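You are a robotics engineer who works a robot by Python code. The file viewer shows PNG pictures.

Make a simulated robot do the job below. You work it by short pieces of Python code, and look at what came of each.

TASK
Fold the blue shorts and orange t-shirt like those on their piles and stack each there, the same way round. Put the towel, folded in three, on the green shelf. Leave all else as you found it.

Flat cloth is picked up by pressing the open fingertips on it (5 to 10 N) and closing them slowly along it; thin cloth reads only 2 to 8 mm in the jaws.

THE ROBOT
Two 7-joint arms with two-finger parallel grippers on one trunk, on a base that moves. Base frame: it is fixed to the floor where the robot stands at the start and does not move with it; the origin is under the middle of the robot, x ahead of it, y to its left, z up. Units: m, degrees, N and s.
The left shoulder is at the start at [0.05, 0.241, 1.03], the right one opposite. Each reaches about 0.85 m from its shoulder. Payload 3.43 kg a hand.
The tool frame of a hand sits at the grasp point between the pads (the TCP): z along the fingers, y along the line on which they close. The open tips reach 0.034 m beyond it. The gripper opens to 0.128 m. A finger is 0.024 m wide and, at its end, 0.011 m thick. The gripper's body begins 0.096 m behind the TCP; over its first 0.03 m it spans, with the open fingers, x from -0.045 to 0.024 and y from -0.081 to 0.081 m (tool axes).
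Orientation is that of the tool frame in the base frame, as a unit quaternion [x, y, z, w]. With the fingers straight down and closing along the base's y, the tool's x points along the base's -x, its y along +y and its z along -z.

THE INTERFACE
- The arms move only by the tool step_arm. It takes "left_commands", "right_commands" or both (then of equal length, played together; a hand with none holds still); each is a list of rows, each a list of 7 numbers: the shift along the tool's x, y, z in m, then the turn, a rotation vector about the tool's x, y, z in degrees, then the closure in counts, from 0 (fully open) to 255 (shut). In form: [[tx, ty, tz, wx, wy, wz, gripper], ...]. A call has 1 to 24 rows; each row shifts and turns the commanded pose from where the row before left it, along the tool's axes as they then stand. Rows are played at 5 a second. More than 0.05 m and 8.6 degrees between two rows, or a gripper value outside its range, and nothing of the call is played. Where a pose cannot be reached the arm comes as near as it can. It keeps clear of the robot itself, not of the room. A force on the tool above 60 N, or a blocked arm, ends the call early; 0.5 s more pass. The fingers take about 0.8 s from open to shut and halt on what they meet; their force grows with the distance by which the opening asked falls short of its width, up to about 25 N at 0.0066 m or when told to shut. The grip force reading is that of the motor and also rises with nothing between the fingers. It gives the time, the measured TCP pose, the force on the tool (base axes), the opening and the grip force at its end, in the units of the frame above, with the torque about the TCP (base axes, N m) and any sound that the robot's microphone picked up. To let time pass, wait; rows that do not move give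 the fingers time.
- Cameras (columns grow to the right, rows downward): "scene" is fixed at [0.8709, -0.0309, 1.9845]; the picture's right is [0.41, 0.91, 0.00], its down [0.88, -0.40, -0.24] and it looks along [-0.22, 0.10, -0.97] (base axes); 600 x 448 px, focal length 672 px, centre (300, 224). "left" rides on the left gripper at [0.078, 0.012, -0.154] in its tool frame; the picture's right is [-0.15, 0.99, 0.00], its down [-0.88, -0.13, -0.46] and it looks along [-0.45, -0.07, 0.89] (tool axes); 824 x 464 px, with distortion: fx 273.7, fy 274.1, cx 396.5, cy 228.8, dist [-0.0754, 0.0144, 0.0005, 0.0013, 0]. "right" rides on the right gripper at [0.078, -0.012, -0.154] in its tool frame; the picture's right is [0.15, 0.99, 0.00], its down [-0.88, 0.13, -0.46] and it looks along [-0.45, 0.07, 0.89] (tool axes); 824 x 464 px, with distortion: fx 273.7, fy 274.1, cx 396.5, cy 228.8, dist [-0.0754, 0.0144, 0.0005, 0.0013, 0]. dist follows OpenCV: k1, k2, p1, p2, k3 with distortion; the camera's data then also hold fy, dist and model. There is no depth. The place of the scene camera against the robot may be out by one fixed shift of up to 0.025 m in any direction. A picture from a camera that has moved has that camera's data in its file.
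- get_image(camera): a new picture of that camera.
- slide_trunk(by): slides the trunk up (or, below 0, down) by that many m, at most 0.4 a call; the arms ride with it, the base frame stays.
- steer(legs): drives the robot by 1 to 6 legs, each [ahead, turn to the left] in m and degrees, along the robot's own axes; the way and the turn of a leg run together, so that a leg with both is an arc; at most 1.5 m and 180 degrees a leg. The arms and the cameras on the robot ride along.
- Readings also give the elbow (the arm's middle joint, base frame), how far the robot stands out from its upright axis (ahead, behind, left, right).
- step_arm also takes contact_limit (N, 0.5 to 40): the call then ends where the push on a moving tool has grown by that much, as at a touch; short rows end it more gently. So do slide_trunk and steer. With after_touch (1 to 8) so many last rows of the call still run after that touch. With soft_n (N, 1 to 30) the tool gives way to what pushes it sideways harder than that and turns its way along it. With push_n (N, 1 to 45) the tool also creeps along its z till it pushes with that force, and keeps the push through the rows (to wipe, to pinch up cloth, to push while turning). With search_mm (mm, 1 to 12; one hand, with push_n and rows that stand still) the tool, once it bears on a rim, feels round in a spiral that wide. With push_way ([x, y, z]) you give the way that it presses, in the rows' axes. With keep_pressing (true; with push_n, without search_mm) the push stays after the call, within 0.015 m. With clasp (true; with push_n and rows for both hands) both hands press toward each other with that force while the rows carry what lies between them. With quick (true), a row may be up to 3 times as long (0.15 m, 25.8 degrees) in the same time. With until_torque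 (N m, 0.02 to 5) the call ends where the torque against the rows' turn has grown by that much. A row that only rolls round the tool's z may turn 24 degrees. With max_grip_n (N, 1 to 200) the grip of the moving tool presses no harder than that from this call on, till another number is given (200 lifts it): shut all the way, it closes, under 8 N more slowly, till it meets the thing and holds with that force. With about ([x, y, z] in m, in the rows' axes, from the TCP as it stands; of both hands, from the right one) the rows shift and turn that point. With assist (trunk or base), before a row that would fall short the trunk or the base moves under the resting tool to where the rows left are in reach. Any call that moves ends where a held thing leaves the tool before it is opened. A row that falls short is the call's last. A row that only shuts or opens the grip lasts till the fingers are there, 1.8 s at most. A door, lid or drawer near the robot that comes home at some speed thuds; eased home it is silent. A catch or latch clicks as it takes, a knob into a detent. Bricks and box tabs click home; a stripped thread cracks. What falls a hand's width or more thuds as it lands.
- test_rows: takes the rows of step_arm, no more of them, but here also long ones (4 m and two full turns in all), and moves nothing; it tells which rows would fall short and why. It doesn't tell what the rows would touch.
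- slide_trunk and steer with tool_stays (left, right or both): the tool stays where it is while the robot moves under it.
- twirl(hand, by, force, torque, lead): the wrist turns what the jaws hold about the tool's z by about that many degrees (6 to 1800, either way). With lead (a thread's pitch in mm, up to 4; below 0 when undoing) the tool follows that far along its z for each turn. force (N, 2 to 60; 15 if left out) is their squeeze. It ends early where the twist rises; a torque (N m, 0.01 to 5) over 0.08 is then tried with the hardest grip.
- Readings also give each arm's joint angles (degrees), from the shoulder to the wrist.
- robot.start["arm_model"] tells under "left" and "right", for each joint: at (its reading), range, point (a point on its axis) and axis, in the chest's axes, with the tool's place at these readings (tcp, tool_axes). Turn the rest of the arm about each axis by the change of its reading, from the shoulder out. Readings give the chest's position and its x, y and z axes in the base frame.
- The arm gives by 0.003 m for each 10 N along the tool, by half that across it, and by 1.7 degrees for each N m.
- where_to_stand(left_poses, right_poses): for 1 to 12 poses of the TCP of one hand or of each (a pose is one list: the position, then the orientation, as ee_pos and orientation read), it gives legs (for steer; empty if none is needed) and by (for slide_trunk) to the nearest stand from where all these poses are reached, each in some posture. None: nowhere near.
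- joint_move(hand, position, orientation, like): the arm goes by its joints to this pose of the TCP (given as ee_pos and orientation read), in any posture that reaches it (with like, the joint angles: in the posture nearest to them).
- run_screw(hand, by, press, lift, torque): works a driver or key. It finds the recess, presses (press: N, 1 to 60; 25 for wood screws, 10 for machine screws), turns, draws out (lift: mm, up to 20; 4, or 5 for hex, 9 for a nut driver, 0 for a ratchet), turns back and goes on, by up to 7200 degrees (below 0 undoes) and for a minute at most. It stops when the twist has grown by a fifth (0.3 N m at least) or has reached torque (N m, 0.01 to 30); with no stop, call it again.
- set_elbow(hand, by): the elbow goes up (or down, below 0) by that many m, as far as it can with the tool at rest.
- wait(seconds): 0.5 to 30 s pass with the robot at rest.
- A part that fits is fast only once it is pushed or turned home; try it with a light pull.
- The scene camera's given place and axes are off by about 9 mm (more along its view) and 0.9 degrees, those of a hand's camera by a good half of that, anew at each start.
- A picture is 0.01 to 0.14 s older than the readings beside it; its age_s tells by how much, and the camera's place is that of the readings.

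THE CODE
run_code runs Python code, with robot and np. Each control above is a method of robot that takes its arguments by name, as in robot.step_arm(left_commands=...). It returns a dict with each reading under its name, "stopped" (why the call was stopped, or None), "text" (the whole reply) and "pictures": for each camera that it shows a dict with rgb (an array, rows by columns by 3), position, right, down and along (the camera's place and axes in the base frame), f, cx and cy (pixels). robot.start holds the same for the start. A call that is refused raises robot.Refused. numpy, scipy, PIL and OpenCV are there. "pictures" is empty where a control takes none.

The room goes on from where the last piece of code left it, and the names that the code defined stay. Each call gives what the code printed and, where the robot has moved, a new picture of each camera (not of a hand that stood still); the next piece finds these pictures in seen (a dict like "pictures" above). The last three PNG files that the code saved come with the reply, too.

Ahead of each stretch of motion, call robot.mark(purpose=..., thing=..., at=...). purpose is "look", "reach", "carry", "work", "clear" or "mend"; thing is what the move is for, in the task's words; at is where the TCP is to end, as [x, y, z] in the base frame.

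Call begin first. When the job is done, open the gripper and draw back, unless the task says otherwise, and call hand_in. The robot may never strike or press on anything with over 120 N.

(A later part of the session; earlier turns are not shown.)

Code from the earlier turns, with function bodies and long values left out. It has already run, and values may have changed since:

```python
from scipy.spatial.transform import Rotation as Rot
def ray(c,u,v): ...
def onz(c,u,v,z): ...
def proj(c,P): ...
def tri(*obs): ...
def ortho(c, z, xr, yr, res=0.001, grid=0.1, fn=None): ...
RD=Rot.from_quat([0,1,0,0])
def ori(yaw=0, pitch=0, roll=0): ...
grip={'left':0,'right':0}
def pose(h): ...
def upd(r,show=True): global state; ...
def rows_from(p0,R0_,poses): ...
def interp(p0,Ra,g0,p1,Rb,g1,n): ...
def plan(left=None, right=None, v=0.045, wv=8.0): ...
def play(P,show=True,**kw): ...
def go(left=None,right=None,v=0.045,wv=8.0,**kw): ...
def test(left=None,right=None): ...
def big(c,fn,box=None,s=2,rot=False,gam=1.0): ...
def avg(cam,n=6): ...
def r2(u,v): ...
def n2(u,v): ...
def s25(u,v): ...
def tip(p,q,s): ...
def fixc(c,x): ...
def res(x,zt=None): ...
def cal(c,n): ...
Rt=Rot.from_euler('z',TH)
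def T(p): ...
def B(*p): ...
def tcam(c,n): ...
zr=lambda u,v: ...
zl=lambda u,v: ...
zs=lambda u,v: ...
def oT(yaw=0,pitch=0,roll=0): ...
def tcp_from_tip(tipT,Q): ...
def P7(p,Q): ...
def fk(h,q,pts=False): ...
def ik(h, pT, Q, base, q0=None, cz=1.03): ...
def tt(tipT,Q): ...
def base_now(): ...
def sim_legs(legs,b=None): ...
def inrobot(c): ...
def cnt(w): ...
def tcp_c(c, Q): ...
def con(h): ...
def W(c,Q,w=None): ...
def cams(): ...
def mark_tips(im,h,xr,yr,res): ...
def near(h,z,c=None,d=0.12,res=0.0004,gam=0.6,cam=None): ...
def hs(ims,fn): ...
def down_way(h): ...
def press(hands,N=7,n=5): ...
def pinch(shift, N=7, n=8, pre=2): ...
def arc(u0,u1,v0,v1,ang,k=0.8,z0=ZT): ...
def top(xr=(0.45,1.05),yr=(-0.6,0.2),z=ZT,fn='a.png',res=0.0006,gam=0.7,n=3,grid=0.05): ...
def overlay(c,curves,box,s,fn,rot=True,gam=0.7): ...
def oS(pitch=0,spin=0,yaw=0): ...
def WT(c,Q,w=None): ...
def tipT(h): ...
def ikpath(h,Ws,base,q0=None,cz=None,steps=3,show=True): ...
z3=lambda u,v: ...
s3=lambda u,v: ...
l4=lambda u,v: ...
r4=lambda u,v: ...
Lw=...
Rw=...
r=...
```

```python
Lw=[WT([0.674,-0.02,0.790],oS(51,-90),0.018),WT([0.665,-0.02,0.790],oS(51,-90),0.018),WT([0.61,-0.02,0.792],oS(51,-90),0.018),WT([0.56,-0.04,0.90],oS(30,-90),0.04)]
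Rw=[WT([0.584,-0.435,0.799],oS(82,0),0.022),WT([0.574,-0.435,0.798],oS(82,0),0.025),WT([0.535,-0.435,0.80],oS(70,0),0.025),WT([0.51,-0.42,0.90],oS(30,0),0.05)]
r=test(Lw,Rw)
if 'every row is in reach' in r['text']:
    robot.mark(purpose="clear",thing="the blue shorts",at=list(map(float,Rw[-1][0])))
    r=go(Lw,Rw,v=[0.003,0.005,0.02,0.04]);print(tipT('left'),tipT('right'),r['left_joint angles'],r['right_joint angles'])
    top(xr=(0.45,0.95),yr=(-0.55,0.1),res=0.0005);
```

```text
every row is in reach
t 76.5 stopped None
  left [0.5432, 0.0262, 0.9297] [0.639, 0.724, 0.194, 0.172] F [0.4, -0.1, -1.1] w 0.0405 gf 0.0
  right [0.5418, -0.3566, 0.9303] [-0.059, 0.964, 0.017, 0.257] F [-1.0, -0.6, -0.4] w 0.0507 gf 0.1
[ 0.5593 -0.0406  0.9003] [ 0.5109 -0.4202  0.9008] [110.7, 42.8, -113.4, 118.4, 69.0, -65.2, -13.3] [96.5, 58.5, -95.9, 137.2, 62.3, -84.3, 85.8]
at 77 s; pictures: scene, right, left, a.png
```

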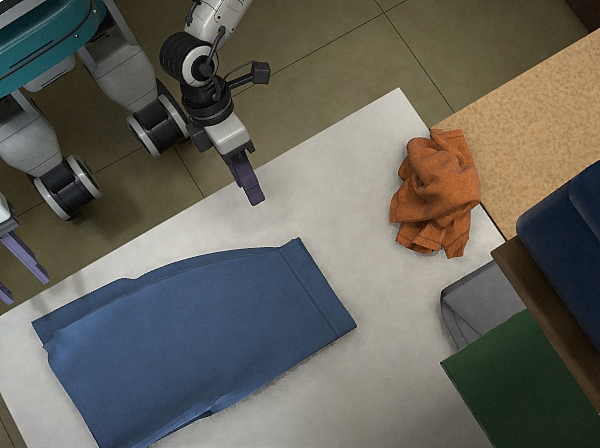

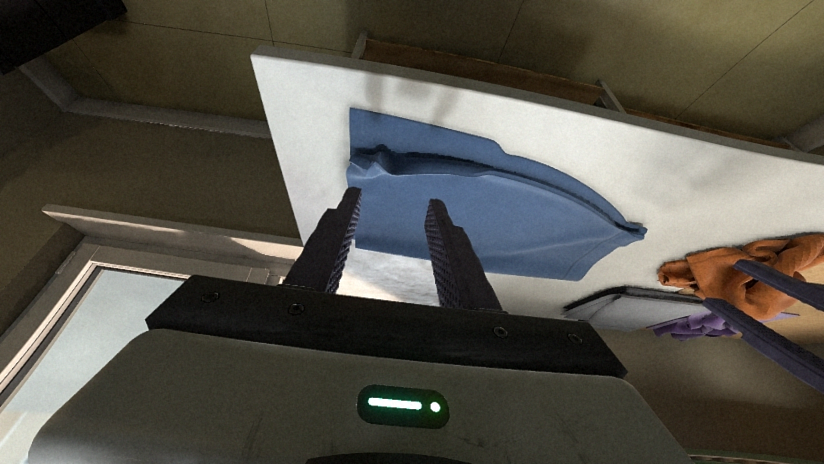

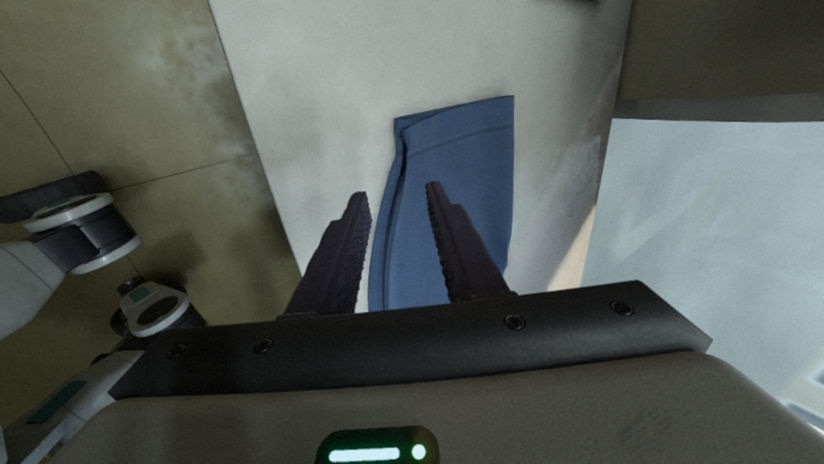

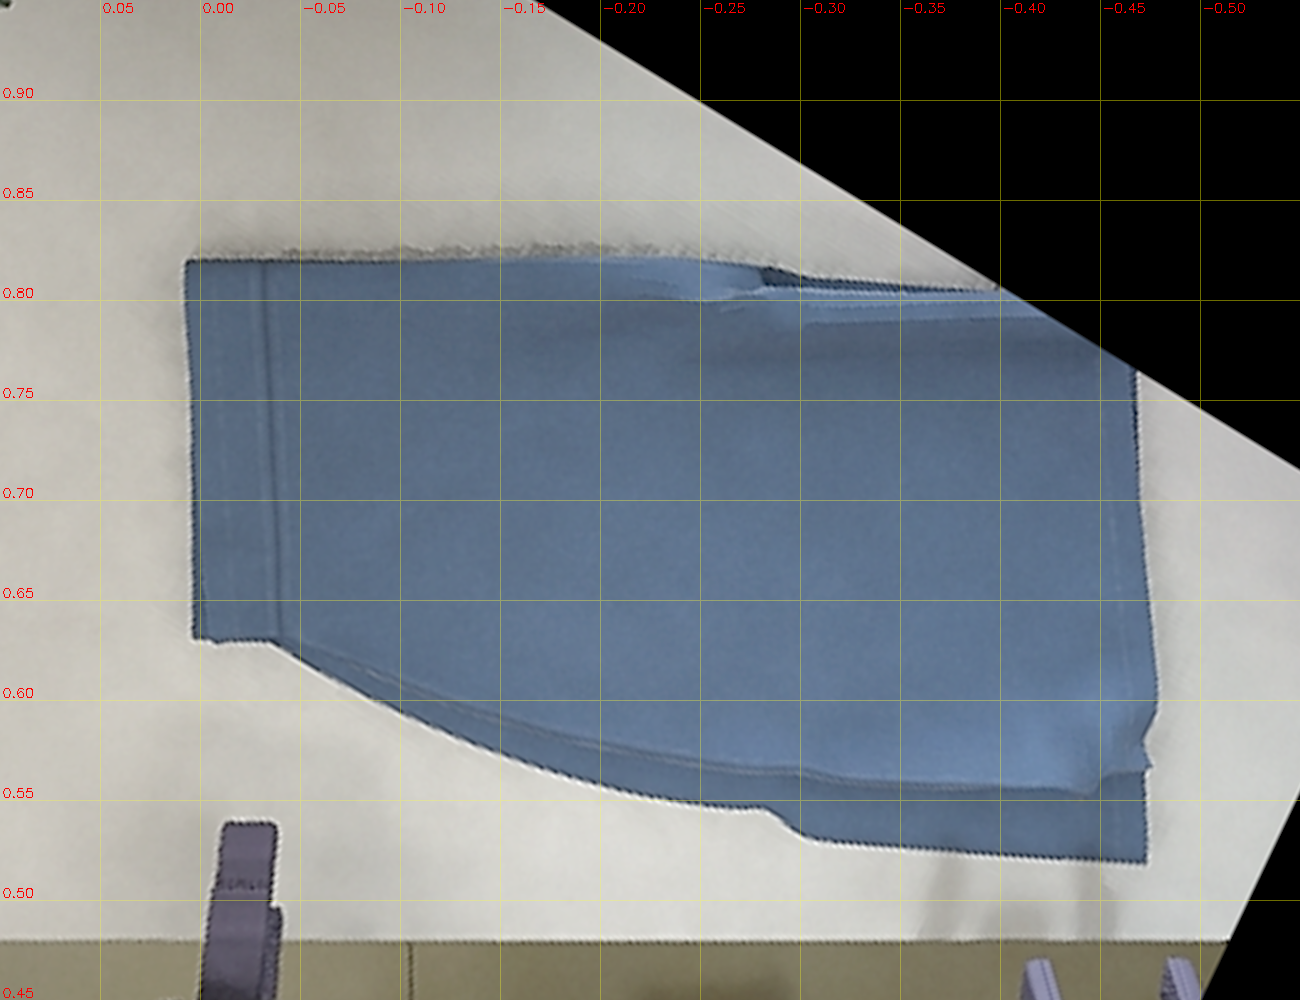

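```python
def oG(tu=0,tv=0,spin=0):
    # fingers down, spun about the vertical, then tilted towards +u by tu and towards +v by tv (as one rotation)
    return Rt*Rot.from_rotvec(np.radians([tv,-tu,0]))*Rot.from_euler('z',spin,degrees=True)*RD
legs=[[0.225,12]];bb=tuple(sim_legs(legs));print(bb)
ikpath('right',[WT([0.70,-0.1,0.88],oG(0,-6)),WT([0.712,-0.01,0.765],oG(0,-6)),WT([0.712,-0.08,0.92],oG(0,-20)),WT([0.712,-0.26,1.0],oG(0,10)),WT([0.712,-0.42,0.92],oG(0,50)),WT([0.712,-0.49,0.795],oG(0,52))],bb);
ikpath('left',[WT([0.58,0.27,1.0],oG(10,-15,-70))],bb);
```

```text
(np.float64(0.274), np.float64(-0.199), np.float64(17.1))
right [ 0.7   -0.096  0.914] [ 92.  13. -89.  90.  92. -98.  94.] 0.0 0.0 [ 0.7  -0.37  1.14] [ 0.7  -0.07  1.15]
right [ 0.712 -0.006  0.799] [ 81.  -6. -96.  61.  84. -87.  85.] 0.0 0.0 [ 0.67 -0.28  1.08] [0.71 0.02 1.03]
right [ 0.712 -0.068  0.952] [  96.   -4.  -90.   65.   94. -112.   86.] 0.0 0.0 [ 0.67 -0.29  1.16] [0.71 0.01 1.17]
right [ 0.712 -0.266  1.033] [  96.   53.  -70.  115.  105. -100.   82.] 0.0 0.0 [ 0.65 -0.58  1.16] [ 0.71 -0.31  1.27]
right [ 0.712 -0.446  0.942] [ 84. 104. -92. 109. 139. -68.   9.] 0.0 0.0 [ 0.43 -0.72  1.14] [ 0.71 -0.63  1.09]
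right [ 0.712 -0.517  0.816] [  78.   97. -112.   89.  152.  -64.  -24.] 0.0 0.0 [ 0.46 -0.72  1.13] [ 0.71 -0.7   0.96]
left [0.574 0.279 1.032] [ 119.   76. -101.   99.  113.  -94.  -61.] 0.0 0.0 [0.25 0.35 1.17] [0.53 0.34 1.26]
at 77 s; pictures: none, as the robot has not moved
```

```python
Q=oG(0,-6);w=WT([0.712,-0.012,0.80],Q,0.046)
robot.mark(purpose="reach",thing="the waistband of the blue shorts",at=list(map(float,w[0])))
r=upd(robot.steer(legs=[[0.225,12]]));print(base_now(),tipT('left'),tipT('right'))
Lw=[WT([0.62,0.24,0.98],oG(15,-25,-90),0.08),WT([0.60,0.27,0.98],oG(10,-30,-90),0.08)]
Rw=[WT([0.72,-0.14,0.88],oG(8,-3),0.046),w]
r=test(Lw,Rw)
if 'every row is in reach' in r['text']:
    r=go(Lw,Rw);print(tipT('left'),tipT('right'),r['left_joint angles'],r['right_joint angles'])
    hs([near('right',0.772,tipT('right'),d=0.14,res=0.0003)],'a.png')
```

```text
t 78.5 stopped None
  left [0.6988, 0.1832, 0.929] [0.563, 0.784, 0.21, 0.152] F [1.2, 0.2, -1.4] w 0.0405 gf 0.0
  right [0.7733, -0.1926, 0.9295] [-0.156, 0.954, 0.042, 0.255] F [-1.5, -1.4, 0.8] w 0.0507 gf 0.0
(np.float64(0.274), np.float64(-0.202), 16.5) [0.7327 0.0995 0.8996] [ 0.7605 -0.2825  0.9   ]
every row is in reach
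t 80.7 stopped None
  left [0.5544, 0.3578, 1.0096] [0.637, 0.72, -0.107, 0.253] F [0.0, 1.1, 0.0] w 0.0799 gf 0.0
  right [0.7074, 0.079, 0.8342] [-0.06, 0.997, -0.052, 0.001] F [-0.8, -1.7, 1.6] w 0.0466 gf 0.0
[0.5998 0.2701 0.9807] [ 0.7116 -0.0118  0.8004] [114.4, 74.3, -106.3, 85.1, 126.9, -90.4, -94.2] [84.8, -6.2, -94.5, 62.2, 87.1, -90.1, 85.6]
at 81 s; pictures: scene, right, left, a.png
```

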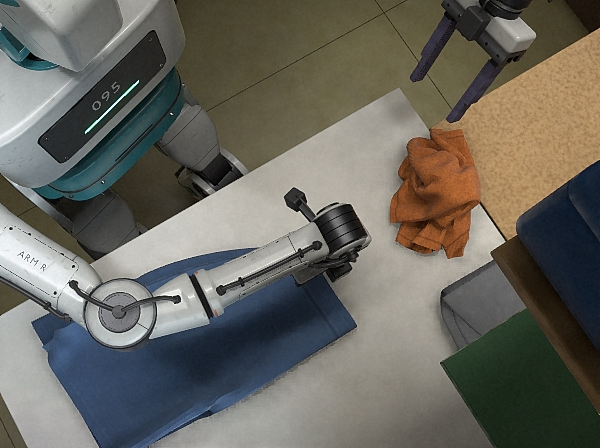

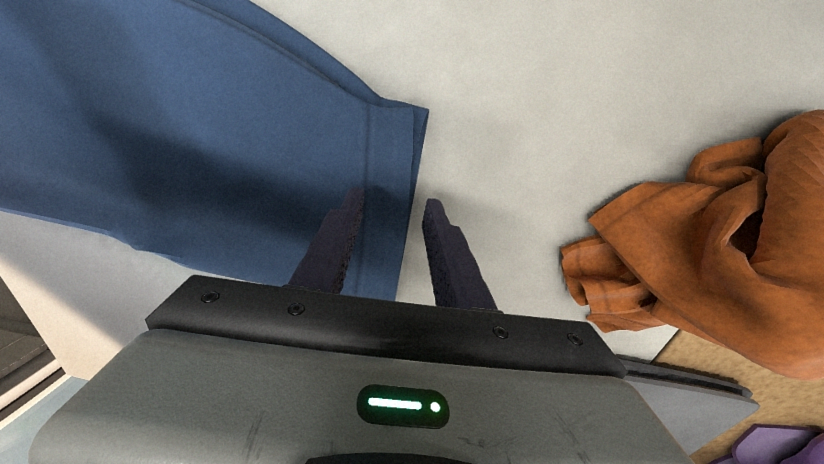

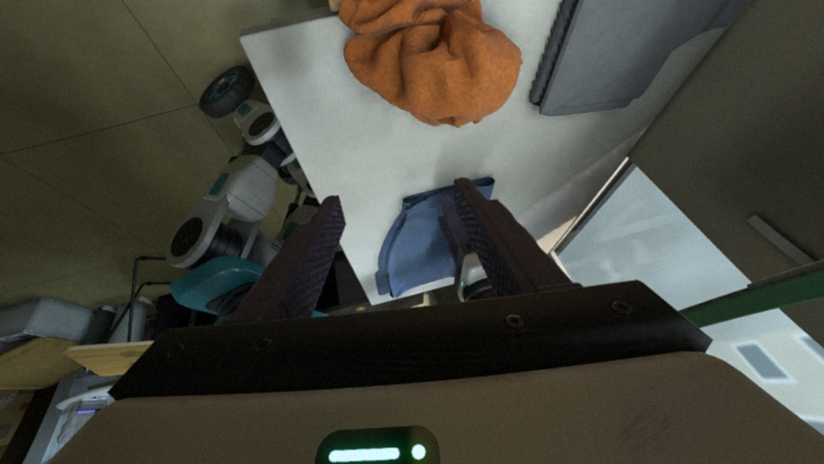

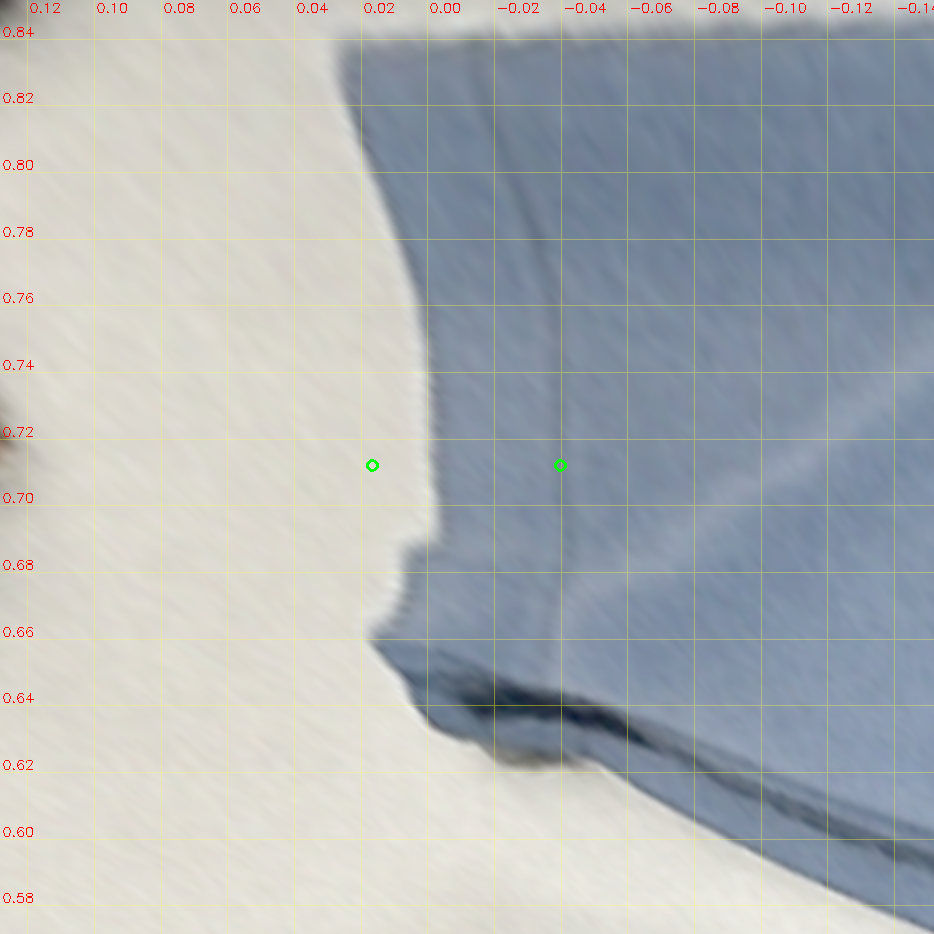

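```python
def fresh(h,n=2): return tcam(avg(h,n),h)
def near(h,z,c=None,d=0.12,res=0.0004,gam=0.6,cam=None):
    c=tipT(h) if c is None else c;xr=(c[0]-d,c[0]+d);yr=(c[1]-d,c[1]+d)
    im=ortho(cam or fresh(h),z,xr,yr,res=res,grid=0.02);im=(255*(im/255.)**gam).astype(np.uint8)
    return mark_tips(im,h,xr,yr,res)
hs([near('right',0.77,d=0.13,res=0.0004)],'a.png');big(avg('left'),'b.png',(360,150,520,310),5,True,0.6)
```

```text
at 81 s; pictures: a.png, b.png
```

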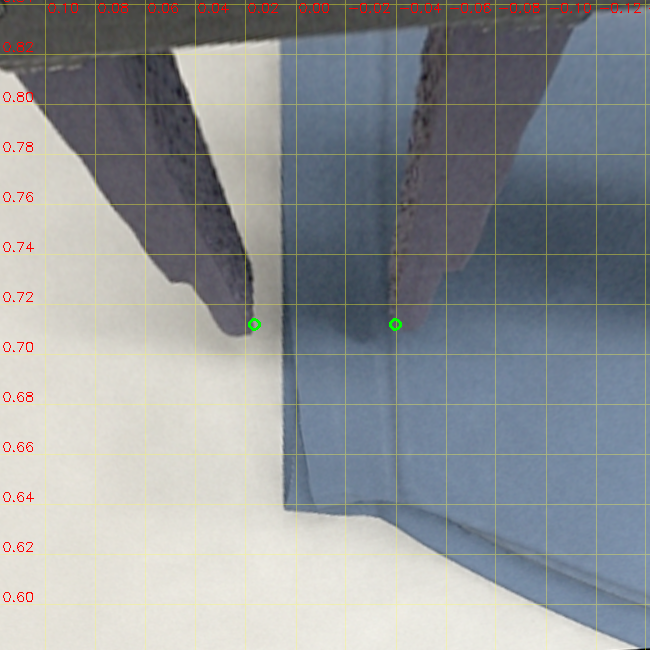

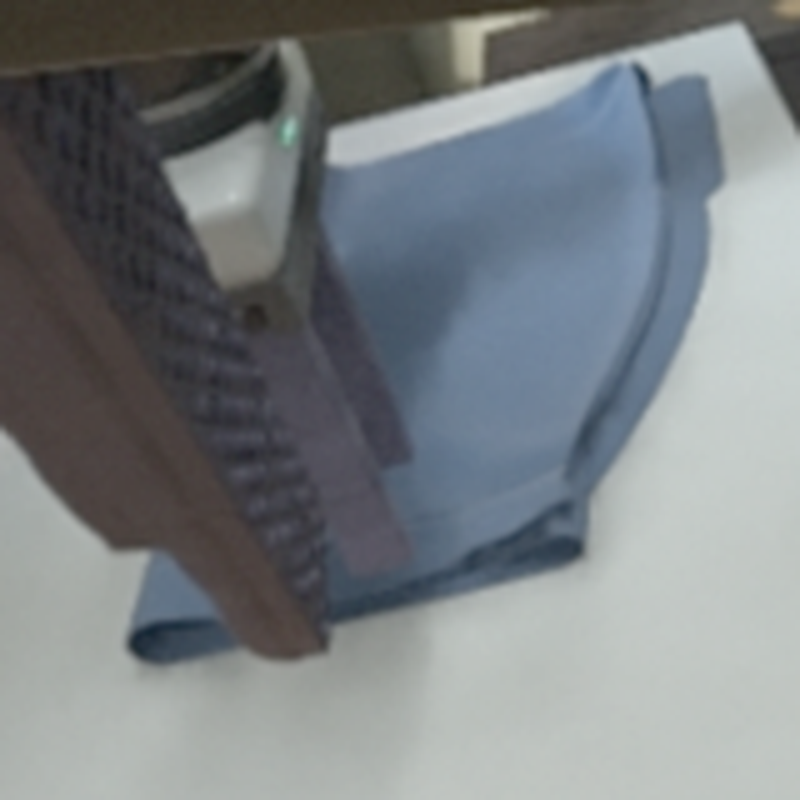

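```python
go(right=[WT([0.712,-0.013,0.773],oG(0,-6))],v=0.02,show=False)
r=press(['right'],N=7,n=4);print(tipT('right'))
r=pinch({'right':-0.016},pre=1);print(tipT('right'))
big(avg('left'),'b.png',(360,150,520,310),5,True,0.6)
```

```text
t 82.6 stopped None
  left [0.5546, 0.3579, 1.0093] [0.638, 0.72, -0.107, 0.251] F [-0.1, 1.0, 0.0] w 0.0799 gf 0.0
  right [0.709, 0.0785, 0.7985] [-0.063, 0.997, -0.053, 0.006] F [0.3, 1.5, 3.8] w 0.0466 gf 0.0
[array([ 0.7132, -0.0126,  0.7647])]
[ 0.7135 -0.0126  0.7647]
t 85.3 stopped None
  left [0.5543, 0.3578, 1.0095] [0.637, 0.72, -0.106, 0.252] F [-0.4, 0.7, -1.6] w 0.0799 gf 0.1
  right [0.7101, 0.0638, 0.7995] [-0.063, 0.997, -0.049, 0.005] F [-1.2, 2.4, 7.4] w 0.0109 gf 25.5
[array([ 0.7125, -0.0271,  0.7657])]
[ 0.7127 -0.0271  0.7657]
at 85 s; pictures: scene, right, b.png
```

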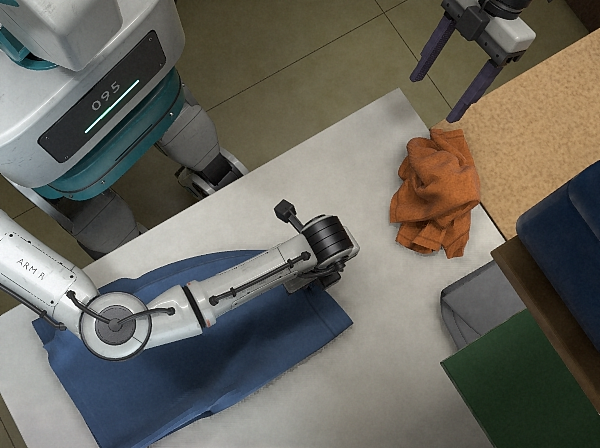

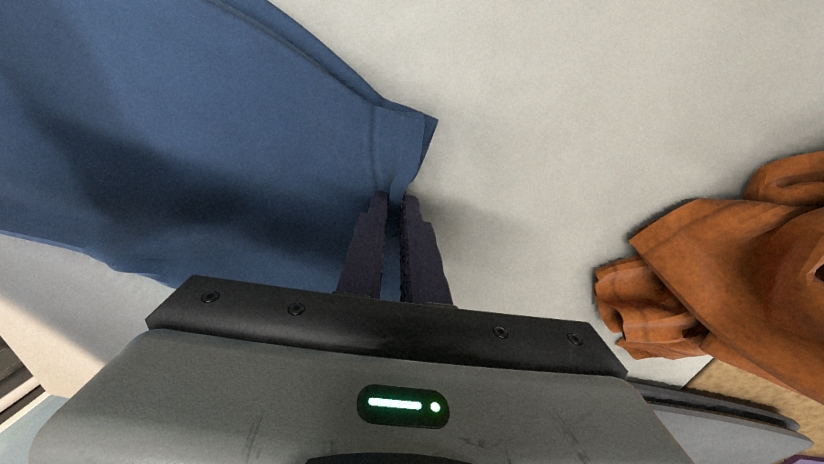

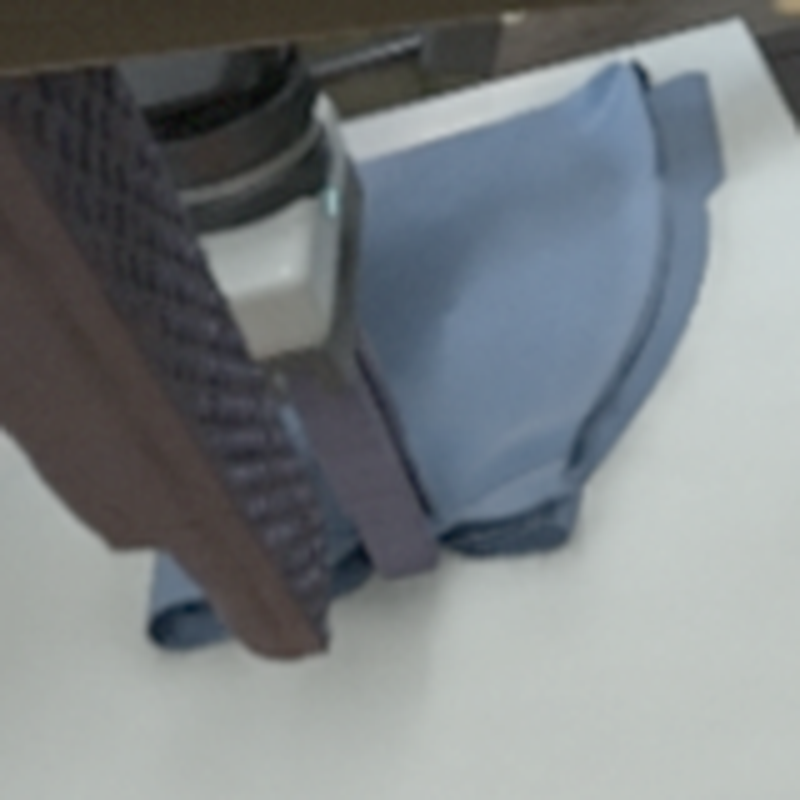

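```python
Rw=[WT([0.712,-0.034,0.80],oG(0,-10)),WT([0.712,-0.07,0.87],oG(0,-18)),WT([0.712,-0.14,0.94],oG(0,-12)),WT([0.712,-0.25,0.975],oG(0,12))]
r=test(None,Rw)
if 'every row is in reach' in r['text']:
    robot.mark(purpose="work",thing="fold the blue shorts crosswise",at=list(map(float,B(0.712,-0.5,0.81))))
    r=go(None,Rw,v=0.03);print(tipT('right'),r['right_joint angles'])
    big(avg('left'),'b.png',(340,150,540,330),5,True,0.6)
```

```text
every row is in reach
t 88.6 stopped None
  left [0.5547, 0.3581, 1.0091] [0.638, 0.72, -0.107, 0.251] F [-0.3, -0.1, -0.6] w 0.0799 gf 0.0
  right [0.7372, -0.1681, 1.006] [-0.061, 0.993, 0.101, -0.005] F [-0.4, 0.9, -0.9] w 0.0102 gf 25.2
[ 0.7111 -0.2503  0.9727] [100.7, 53.9, -81.8, 116.8, 105.2, -90.6, 81.7]
at 89 s; pictures: scene, right, b.png
```

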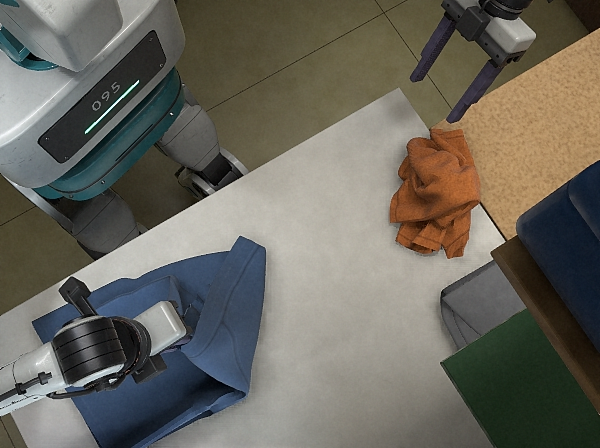

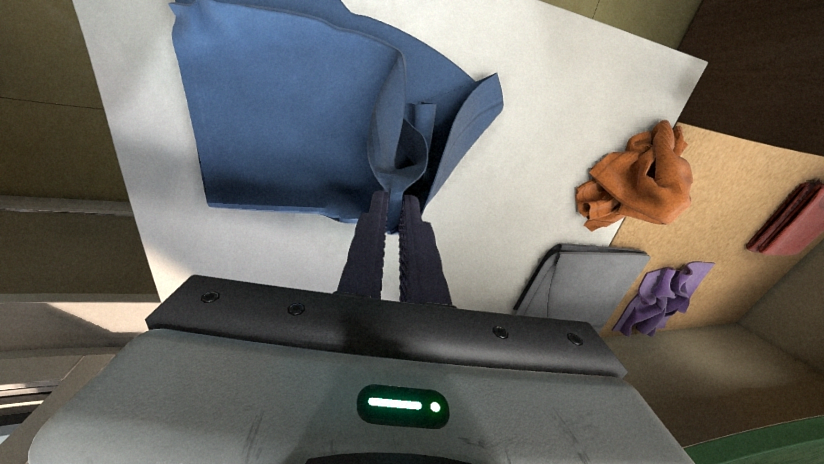

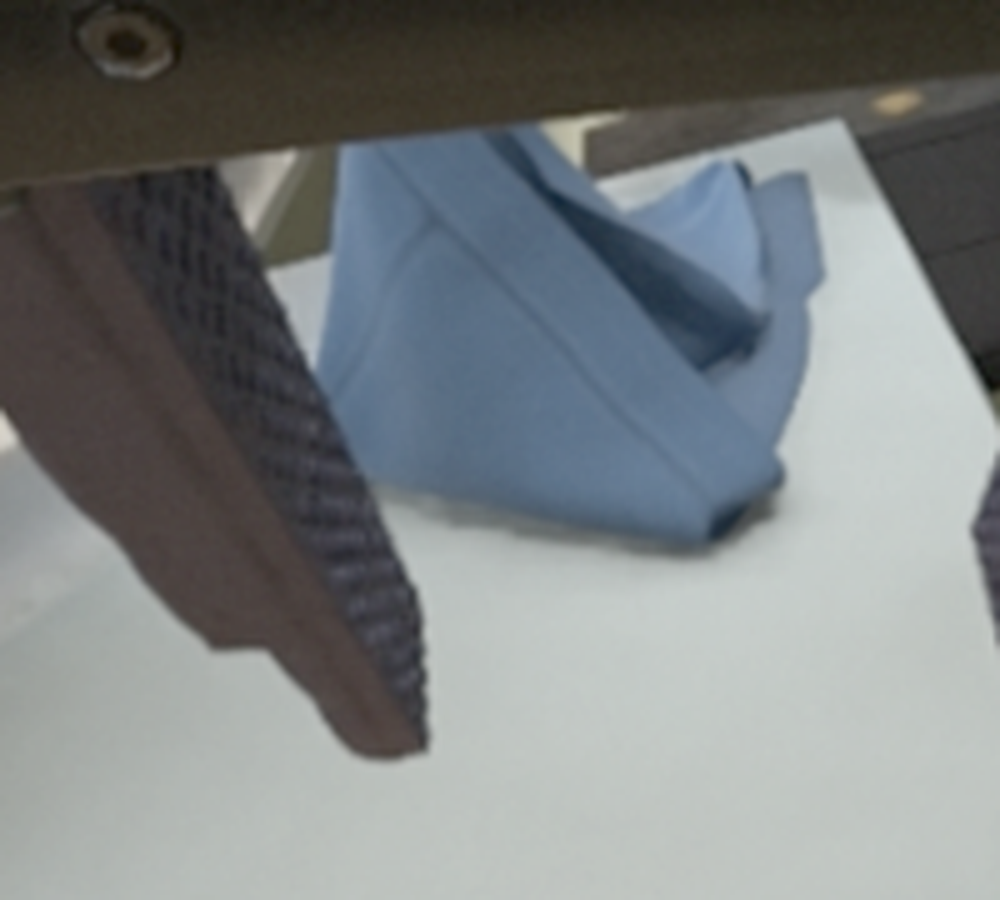

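```python
R5,L5,S5=avg('right'),avg('left'),avg('scene',3);R5t,L5t,S5t=tcam(R5,'right'),tcam(L5,'left'),tcam(S5,'scene')
big(R5,'a.png',(320,0,540,240),5,False,0.7);big(S5,'c.png',(100,220,300,448),5,False,0.65)
top(xr=(0.45,0.95),yr=(-0.55,0.1),res=0.0005,fn='b.png');
```

```text
at 91 s; pictures: a.png, c.png, b.png
```

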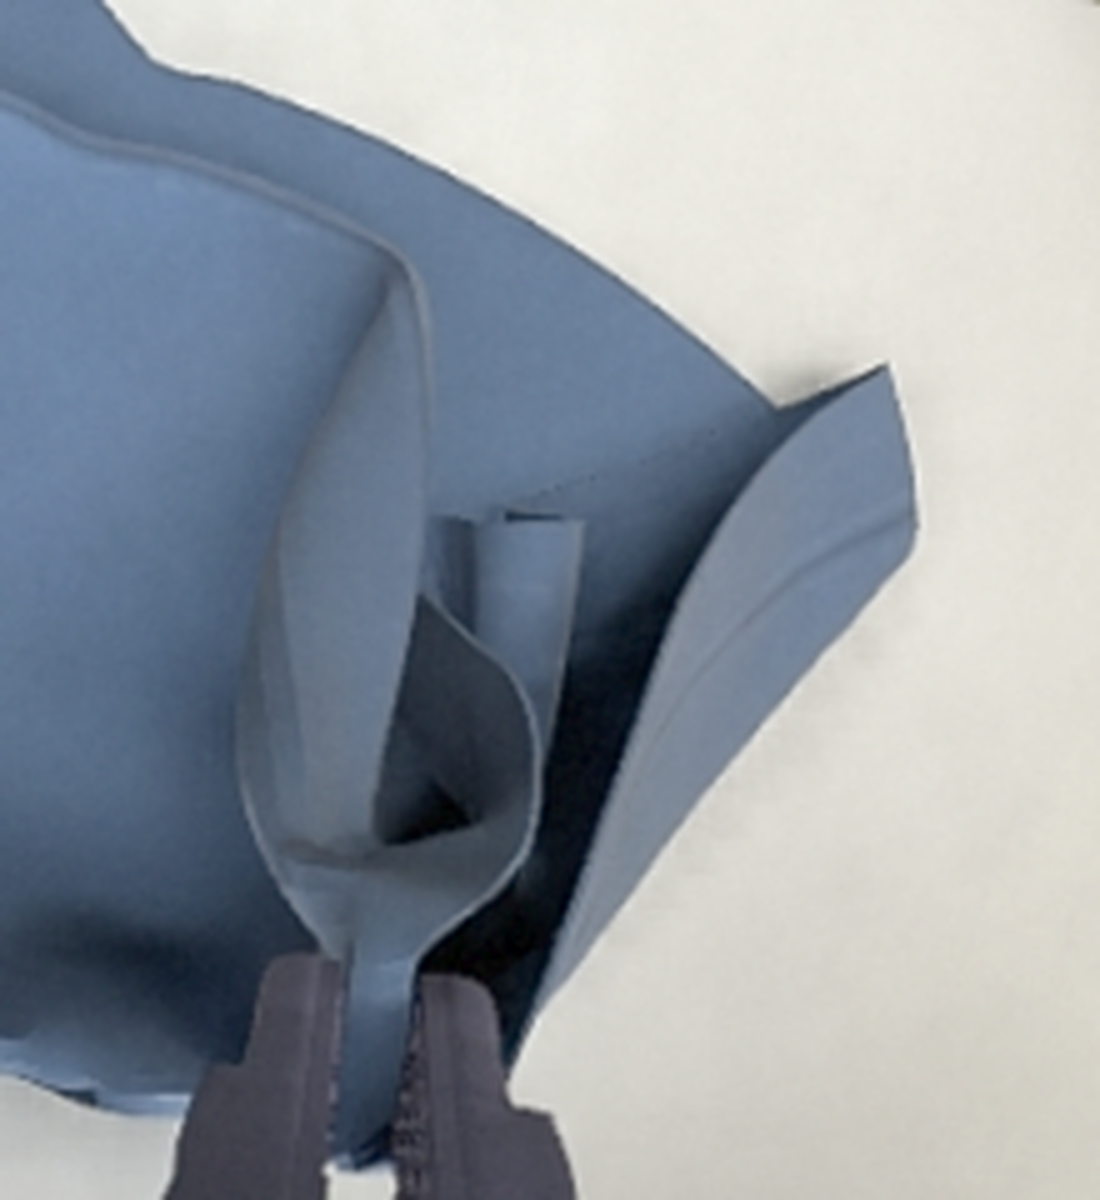

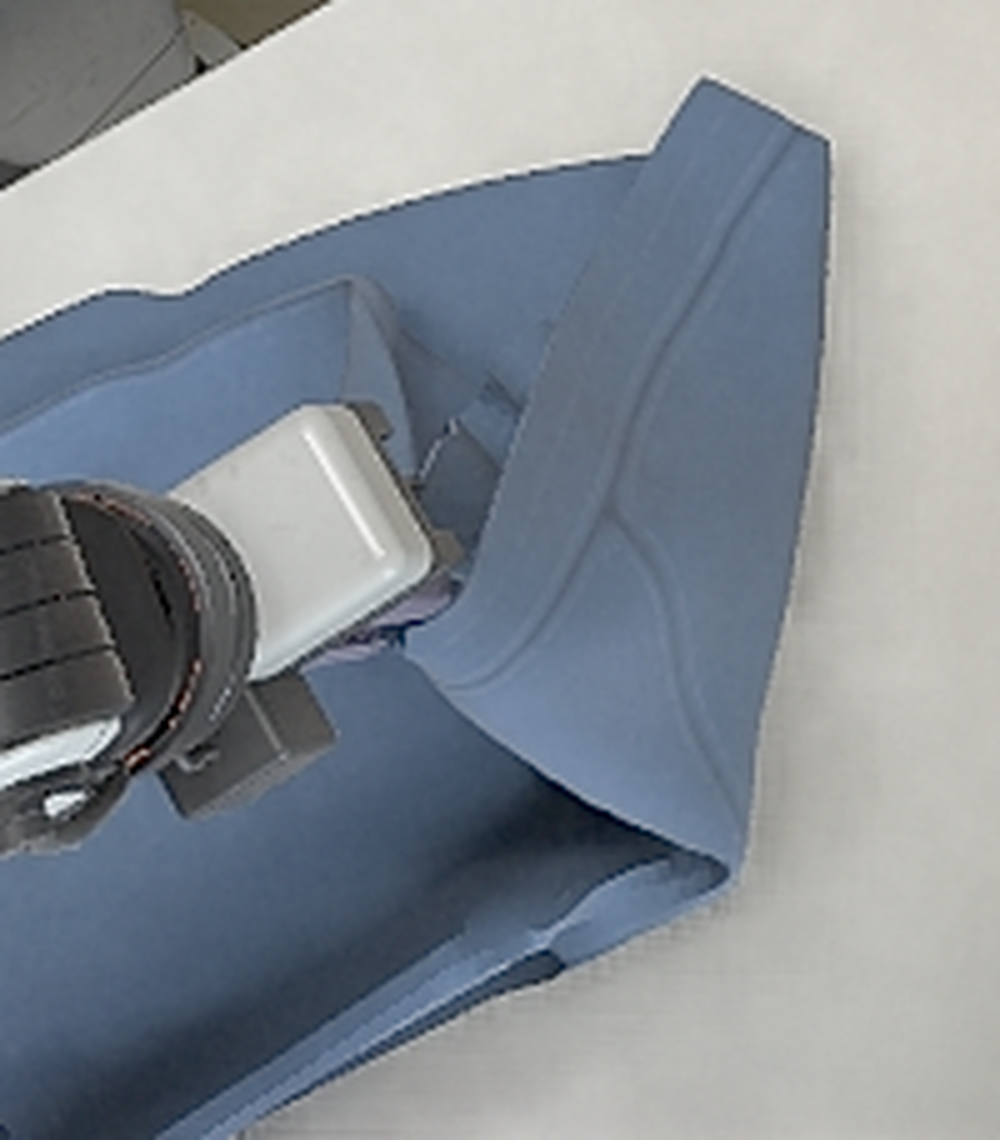

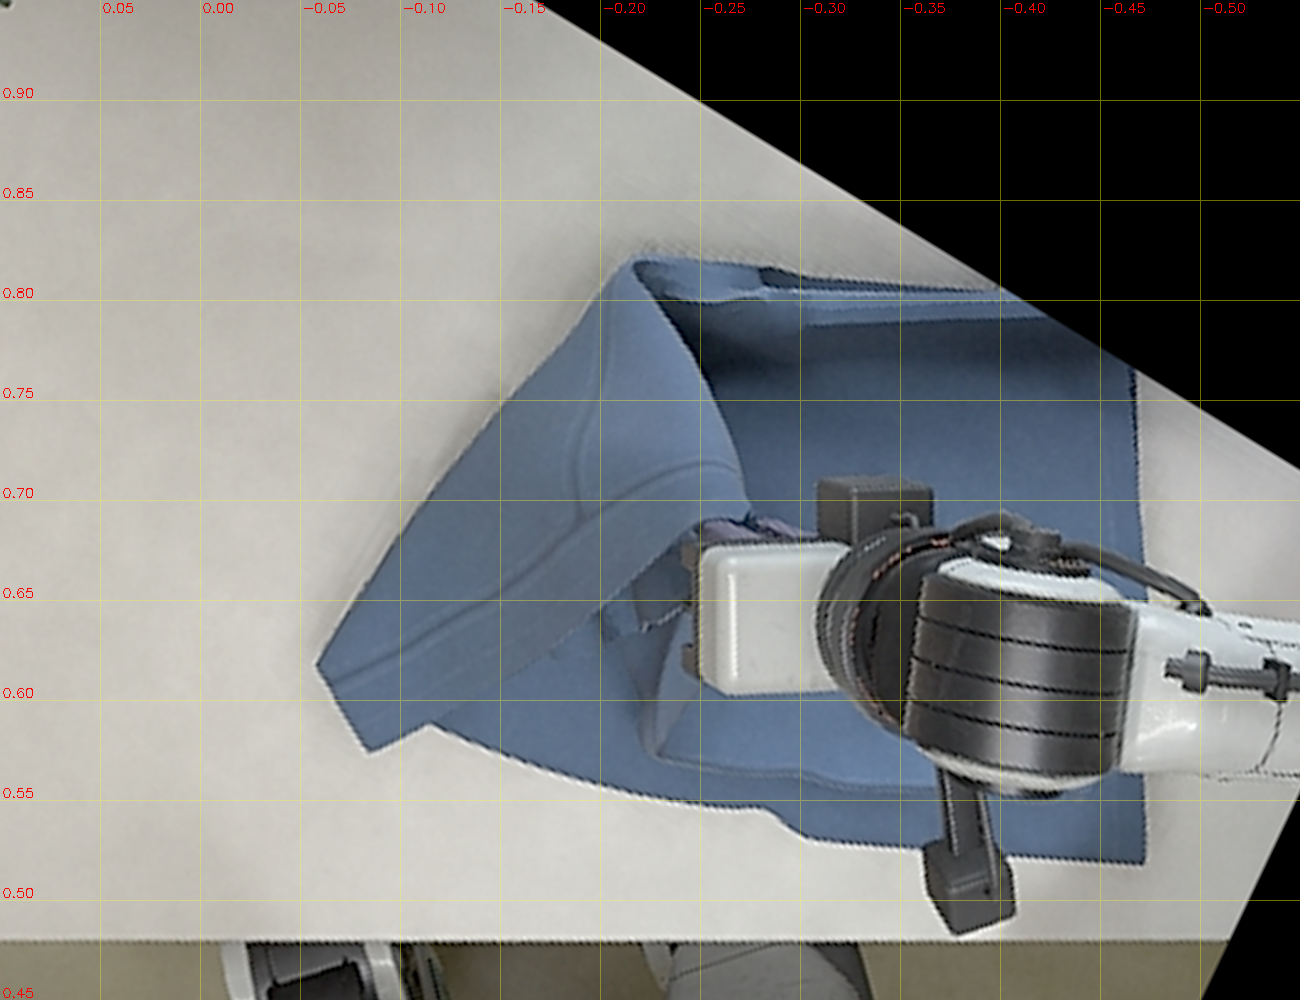

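```python
Rw=[WT([0.716,-0.14,0.945],oG(0,-12)),WT([0.718,-0.07,0.875],oG(0,-18)),WT([0.718,-0.036,0.81],oG(0,-12))]
robot.mark(purpose="mend",thing="the waist of the blue shorts, of which one layer was missed",at=list(map(float,Rw[-1][0])))
r=go(None,Rw,v=0.03);print(tipT('right'))
big(avg('left'),'b.png',(340,150,540,330),5,True,0.6)
```

```text
t 93.6 stopped None
  left [0.5547, 0.358, 1.0094] [0.638, 0.72, -0.107, 0.251] F [-0.2, 1.1, -0.3] w 0.0799 gf 0.0
  right [0.7161, 0.0595, 0.8434] [-0.06, 0.993, -0.105, 0.006] F [-1.0, 0.6, -0.9] w 0.0099 gf 24.1
[ 0.718  -0.0358  0.8102]
at 94 s; pictures: scene, right, b.png
```

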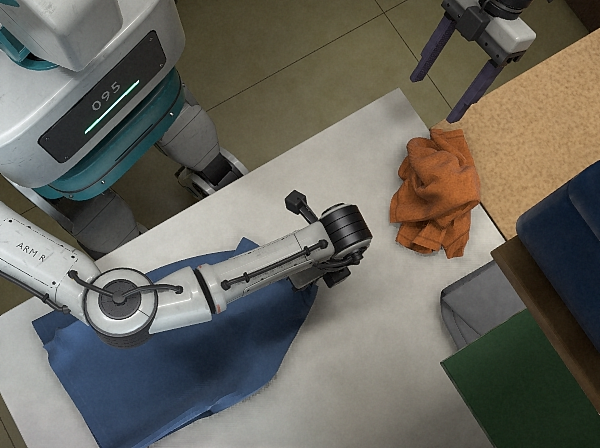

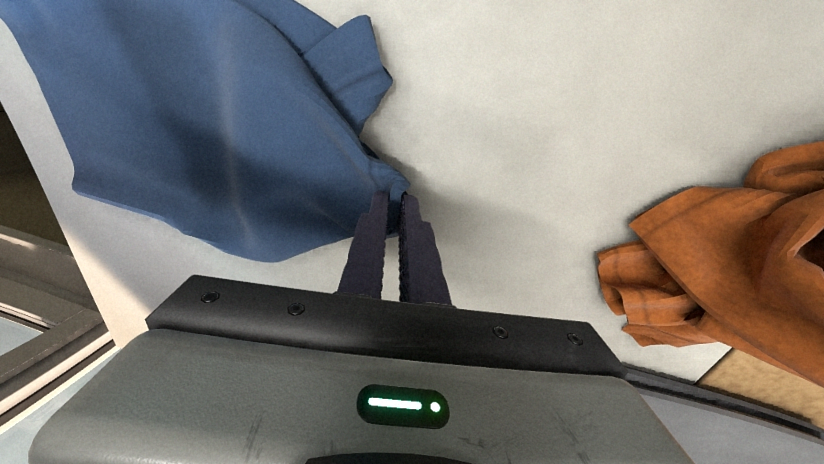

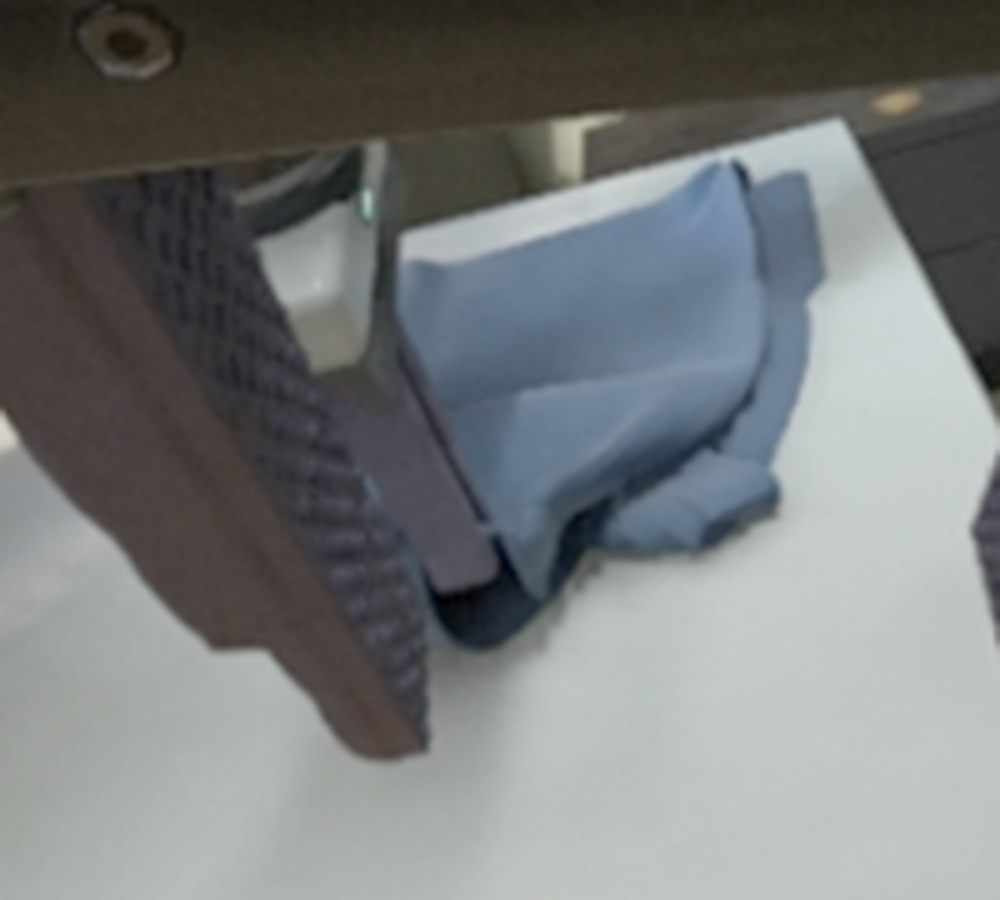

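```python
R6,L6,S6=avg('right'),avg('left'),avg('scene',3);R6t,L6t,S6t=tcam(R6,'right'),tcam(L6,'left'),tcam(S6,'scene')
big(R6,'a.png',(240,0,460,270),4.5,False,0.65);big(L6,'b.png',(370,190,480,300),9,True,0.55)
```

```text
at 94 s; pictures: a.png, b.png
```

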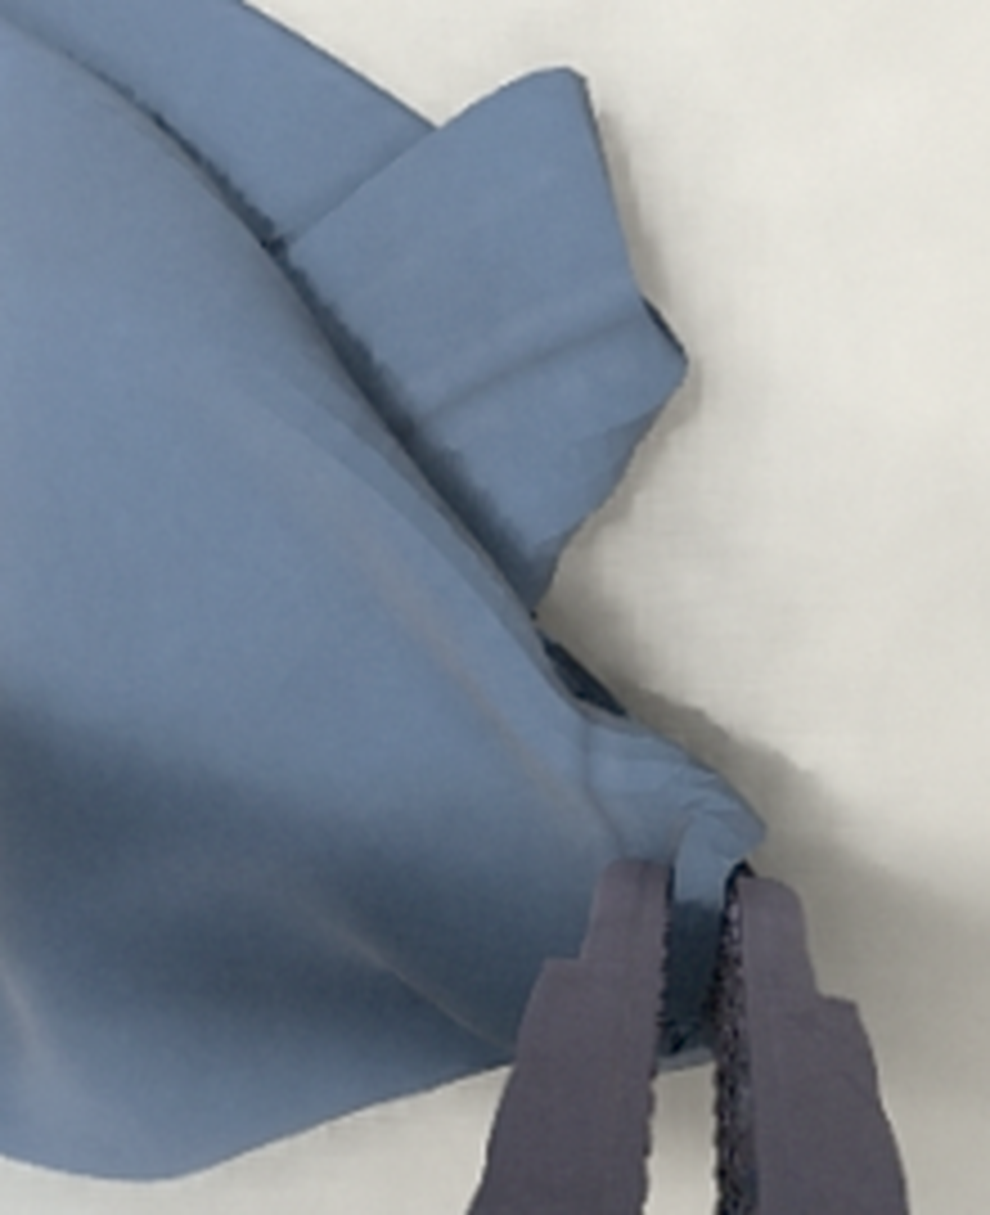

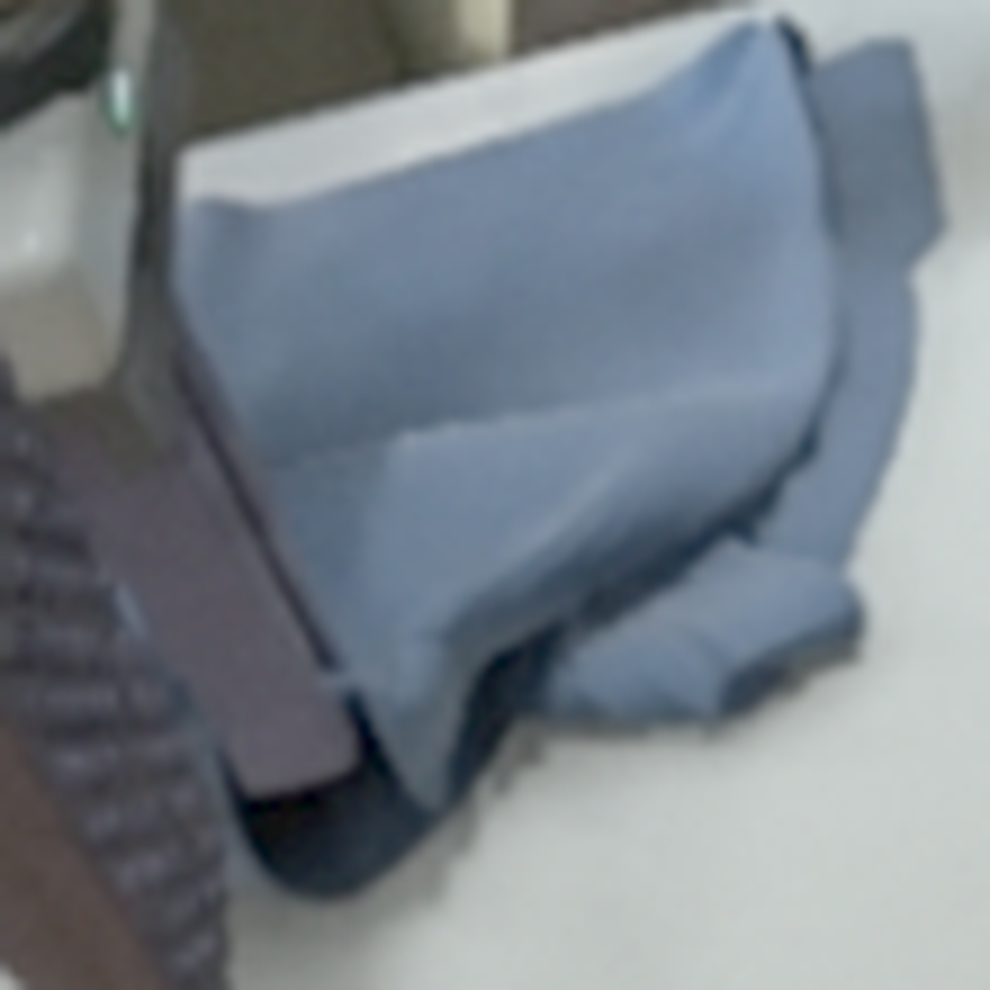

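```python
Rw=[WT([0.78,-0.025,0.835],oG(10,-3)),WT([0.86,-0.018,0.83],oG(22,5)),WT([0.915,-0.02,0.81],oG(28,8))]
r=test(None,Rw)
if 'every row is in reach' in r['text']:
    r=go(None,Rw,v=0.025);print(tipT('right'))
    big(avg('left'),'b.png',(340,130,540,310),5,True,0.6)
```

```text
every row is in reach
t 95.7 stopped None
  left [0.5548, 0.3577, 1.0095] [0.638, 0.72, -0.107, 0.251] F [-1.2, 1.9, -1.2] w 0.0799 gf 0.0
  right [0.8957, 0.0848, 0.8393] [-0.06, 0.966, 0.086, 0.236] F [-2.1, -3.6, 0.3] w 0.0102 gf 25.2
[ 0.9152 -0.0209  0.8096]
at 96 s; pictures: scene, right, b.png
```

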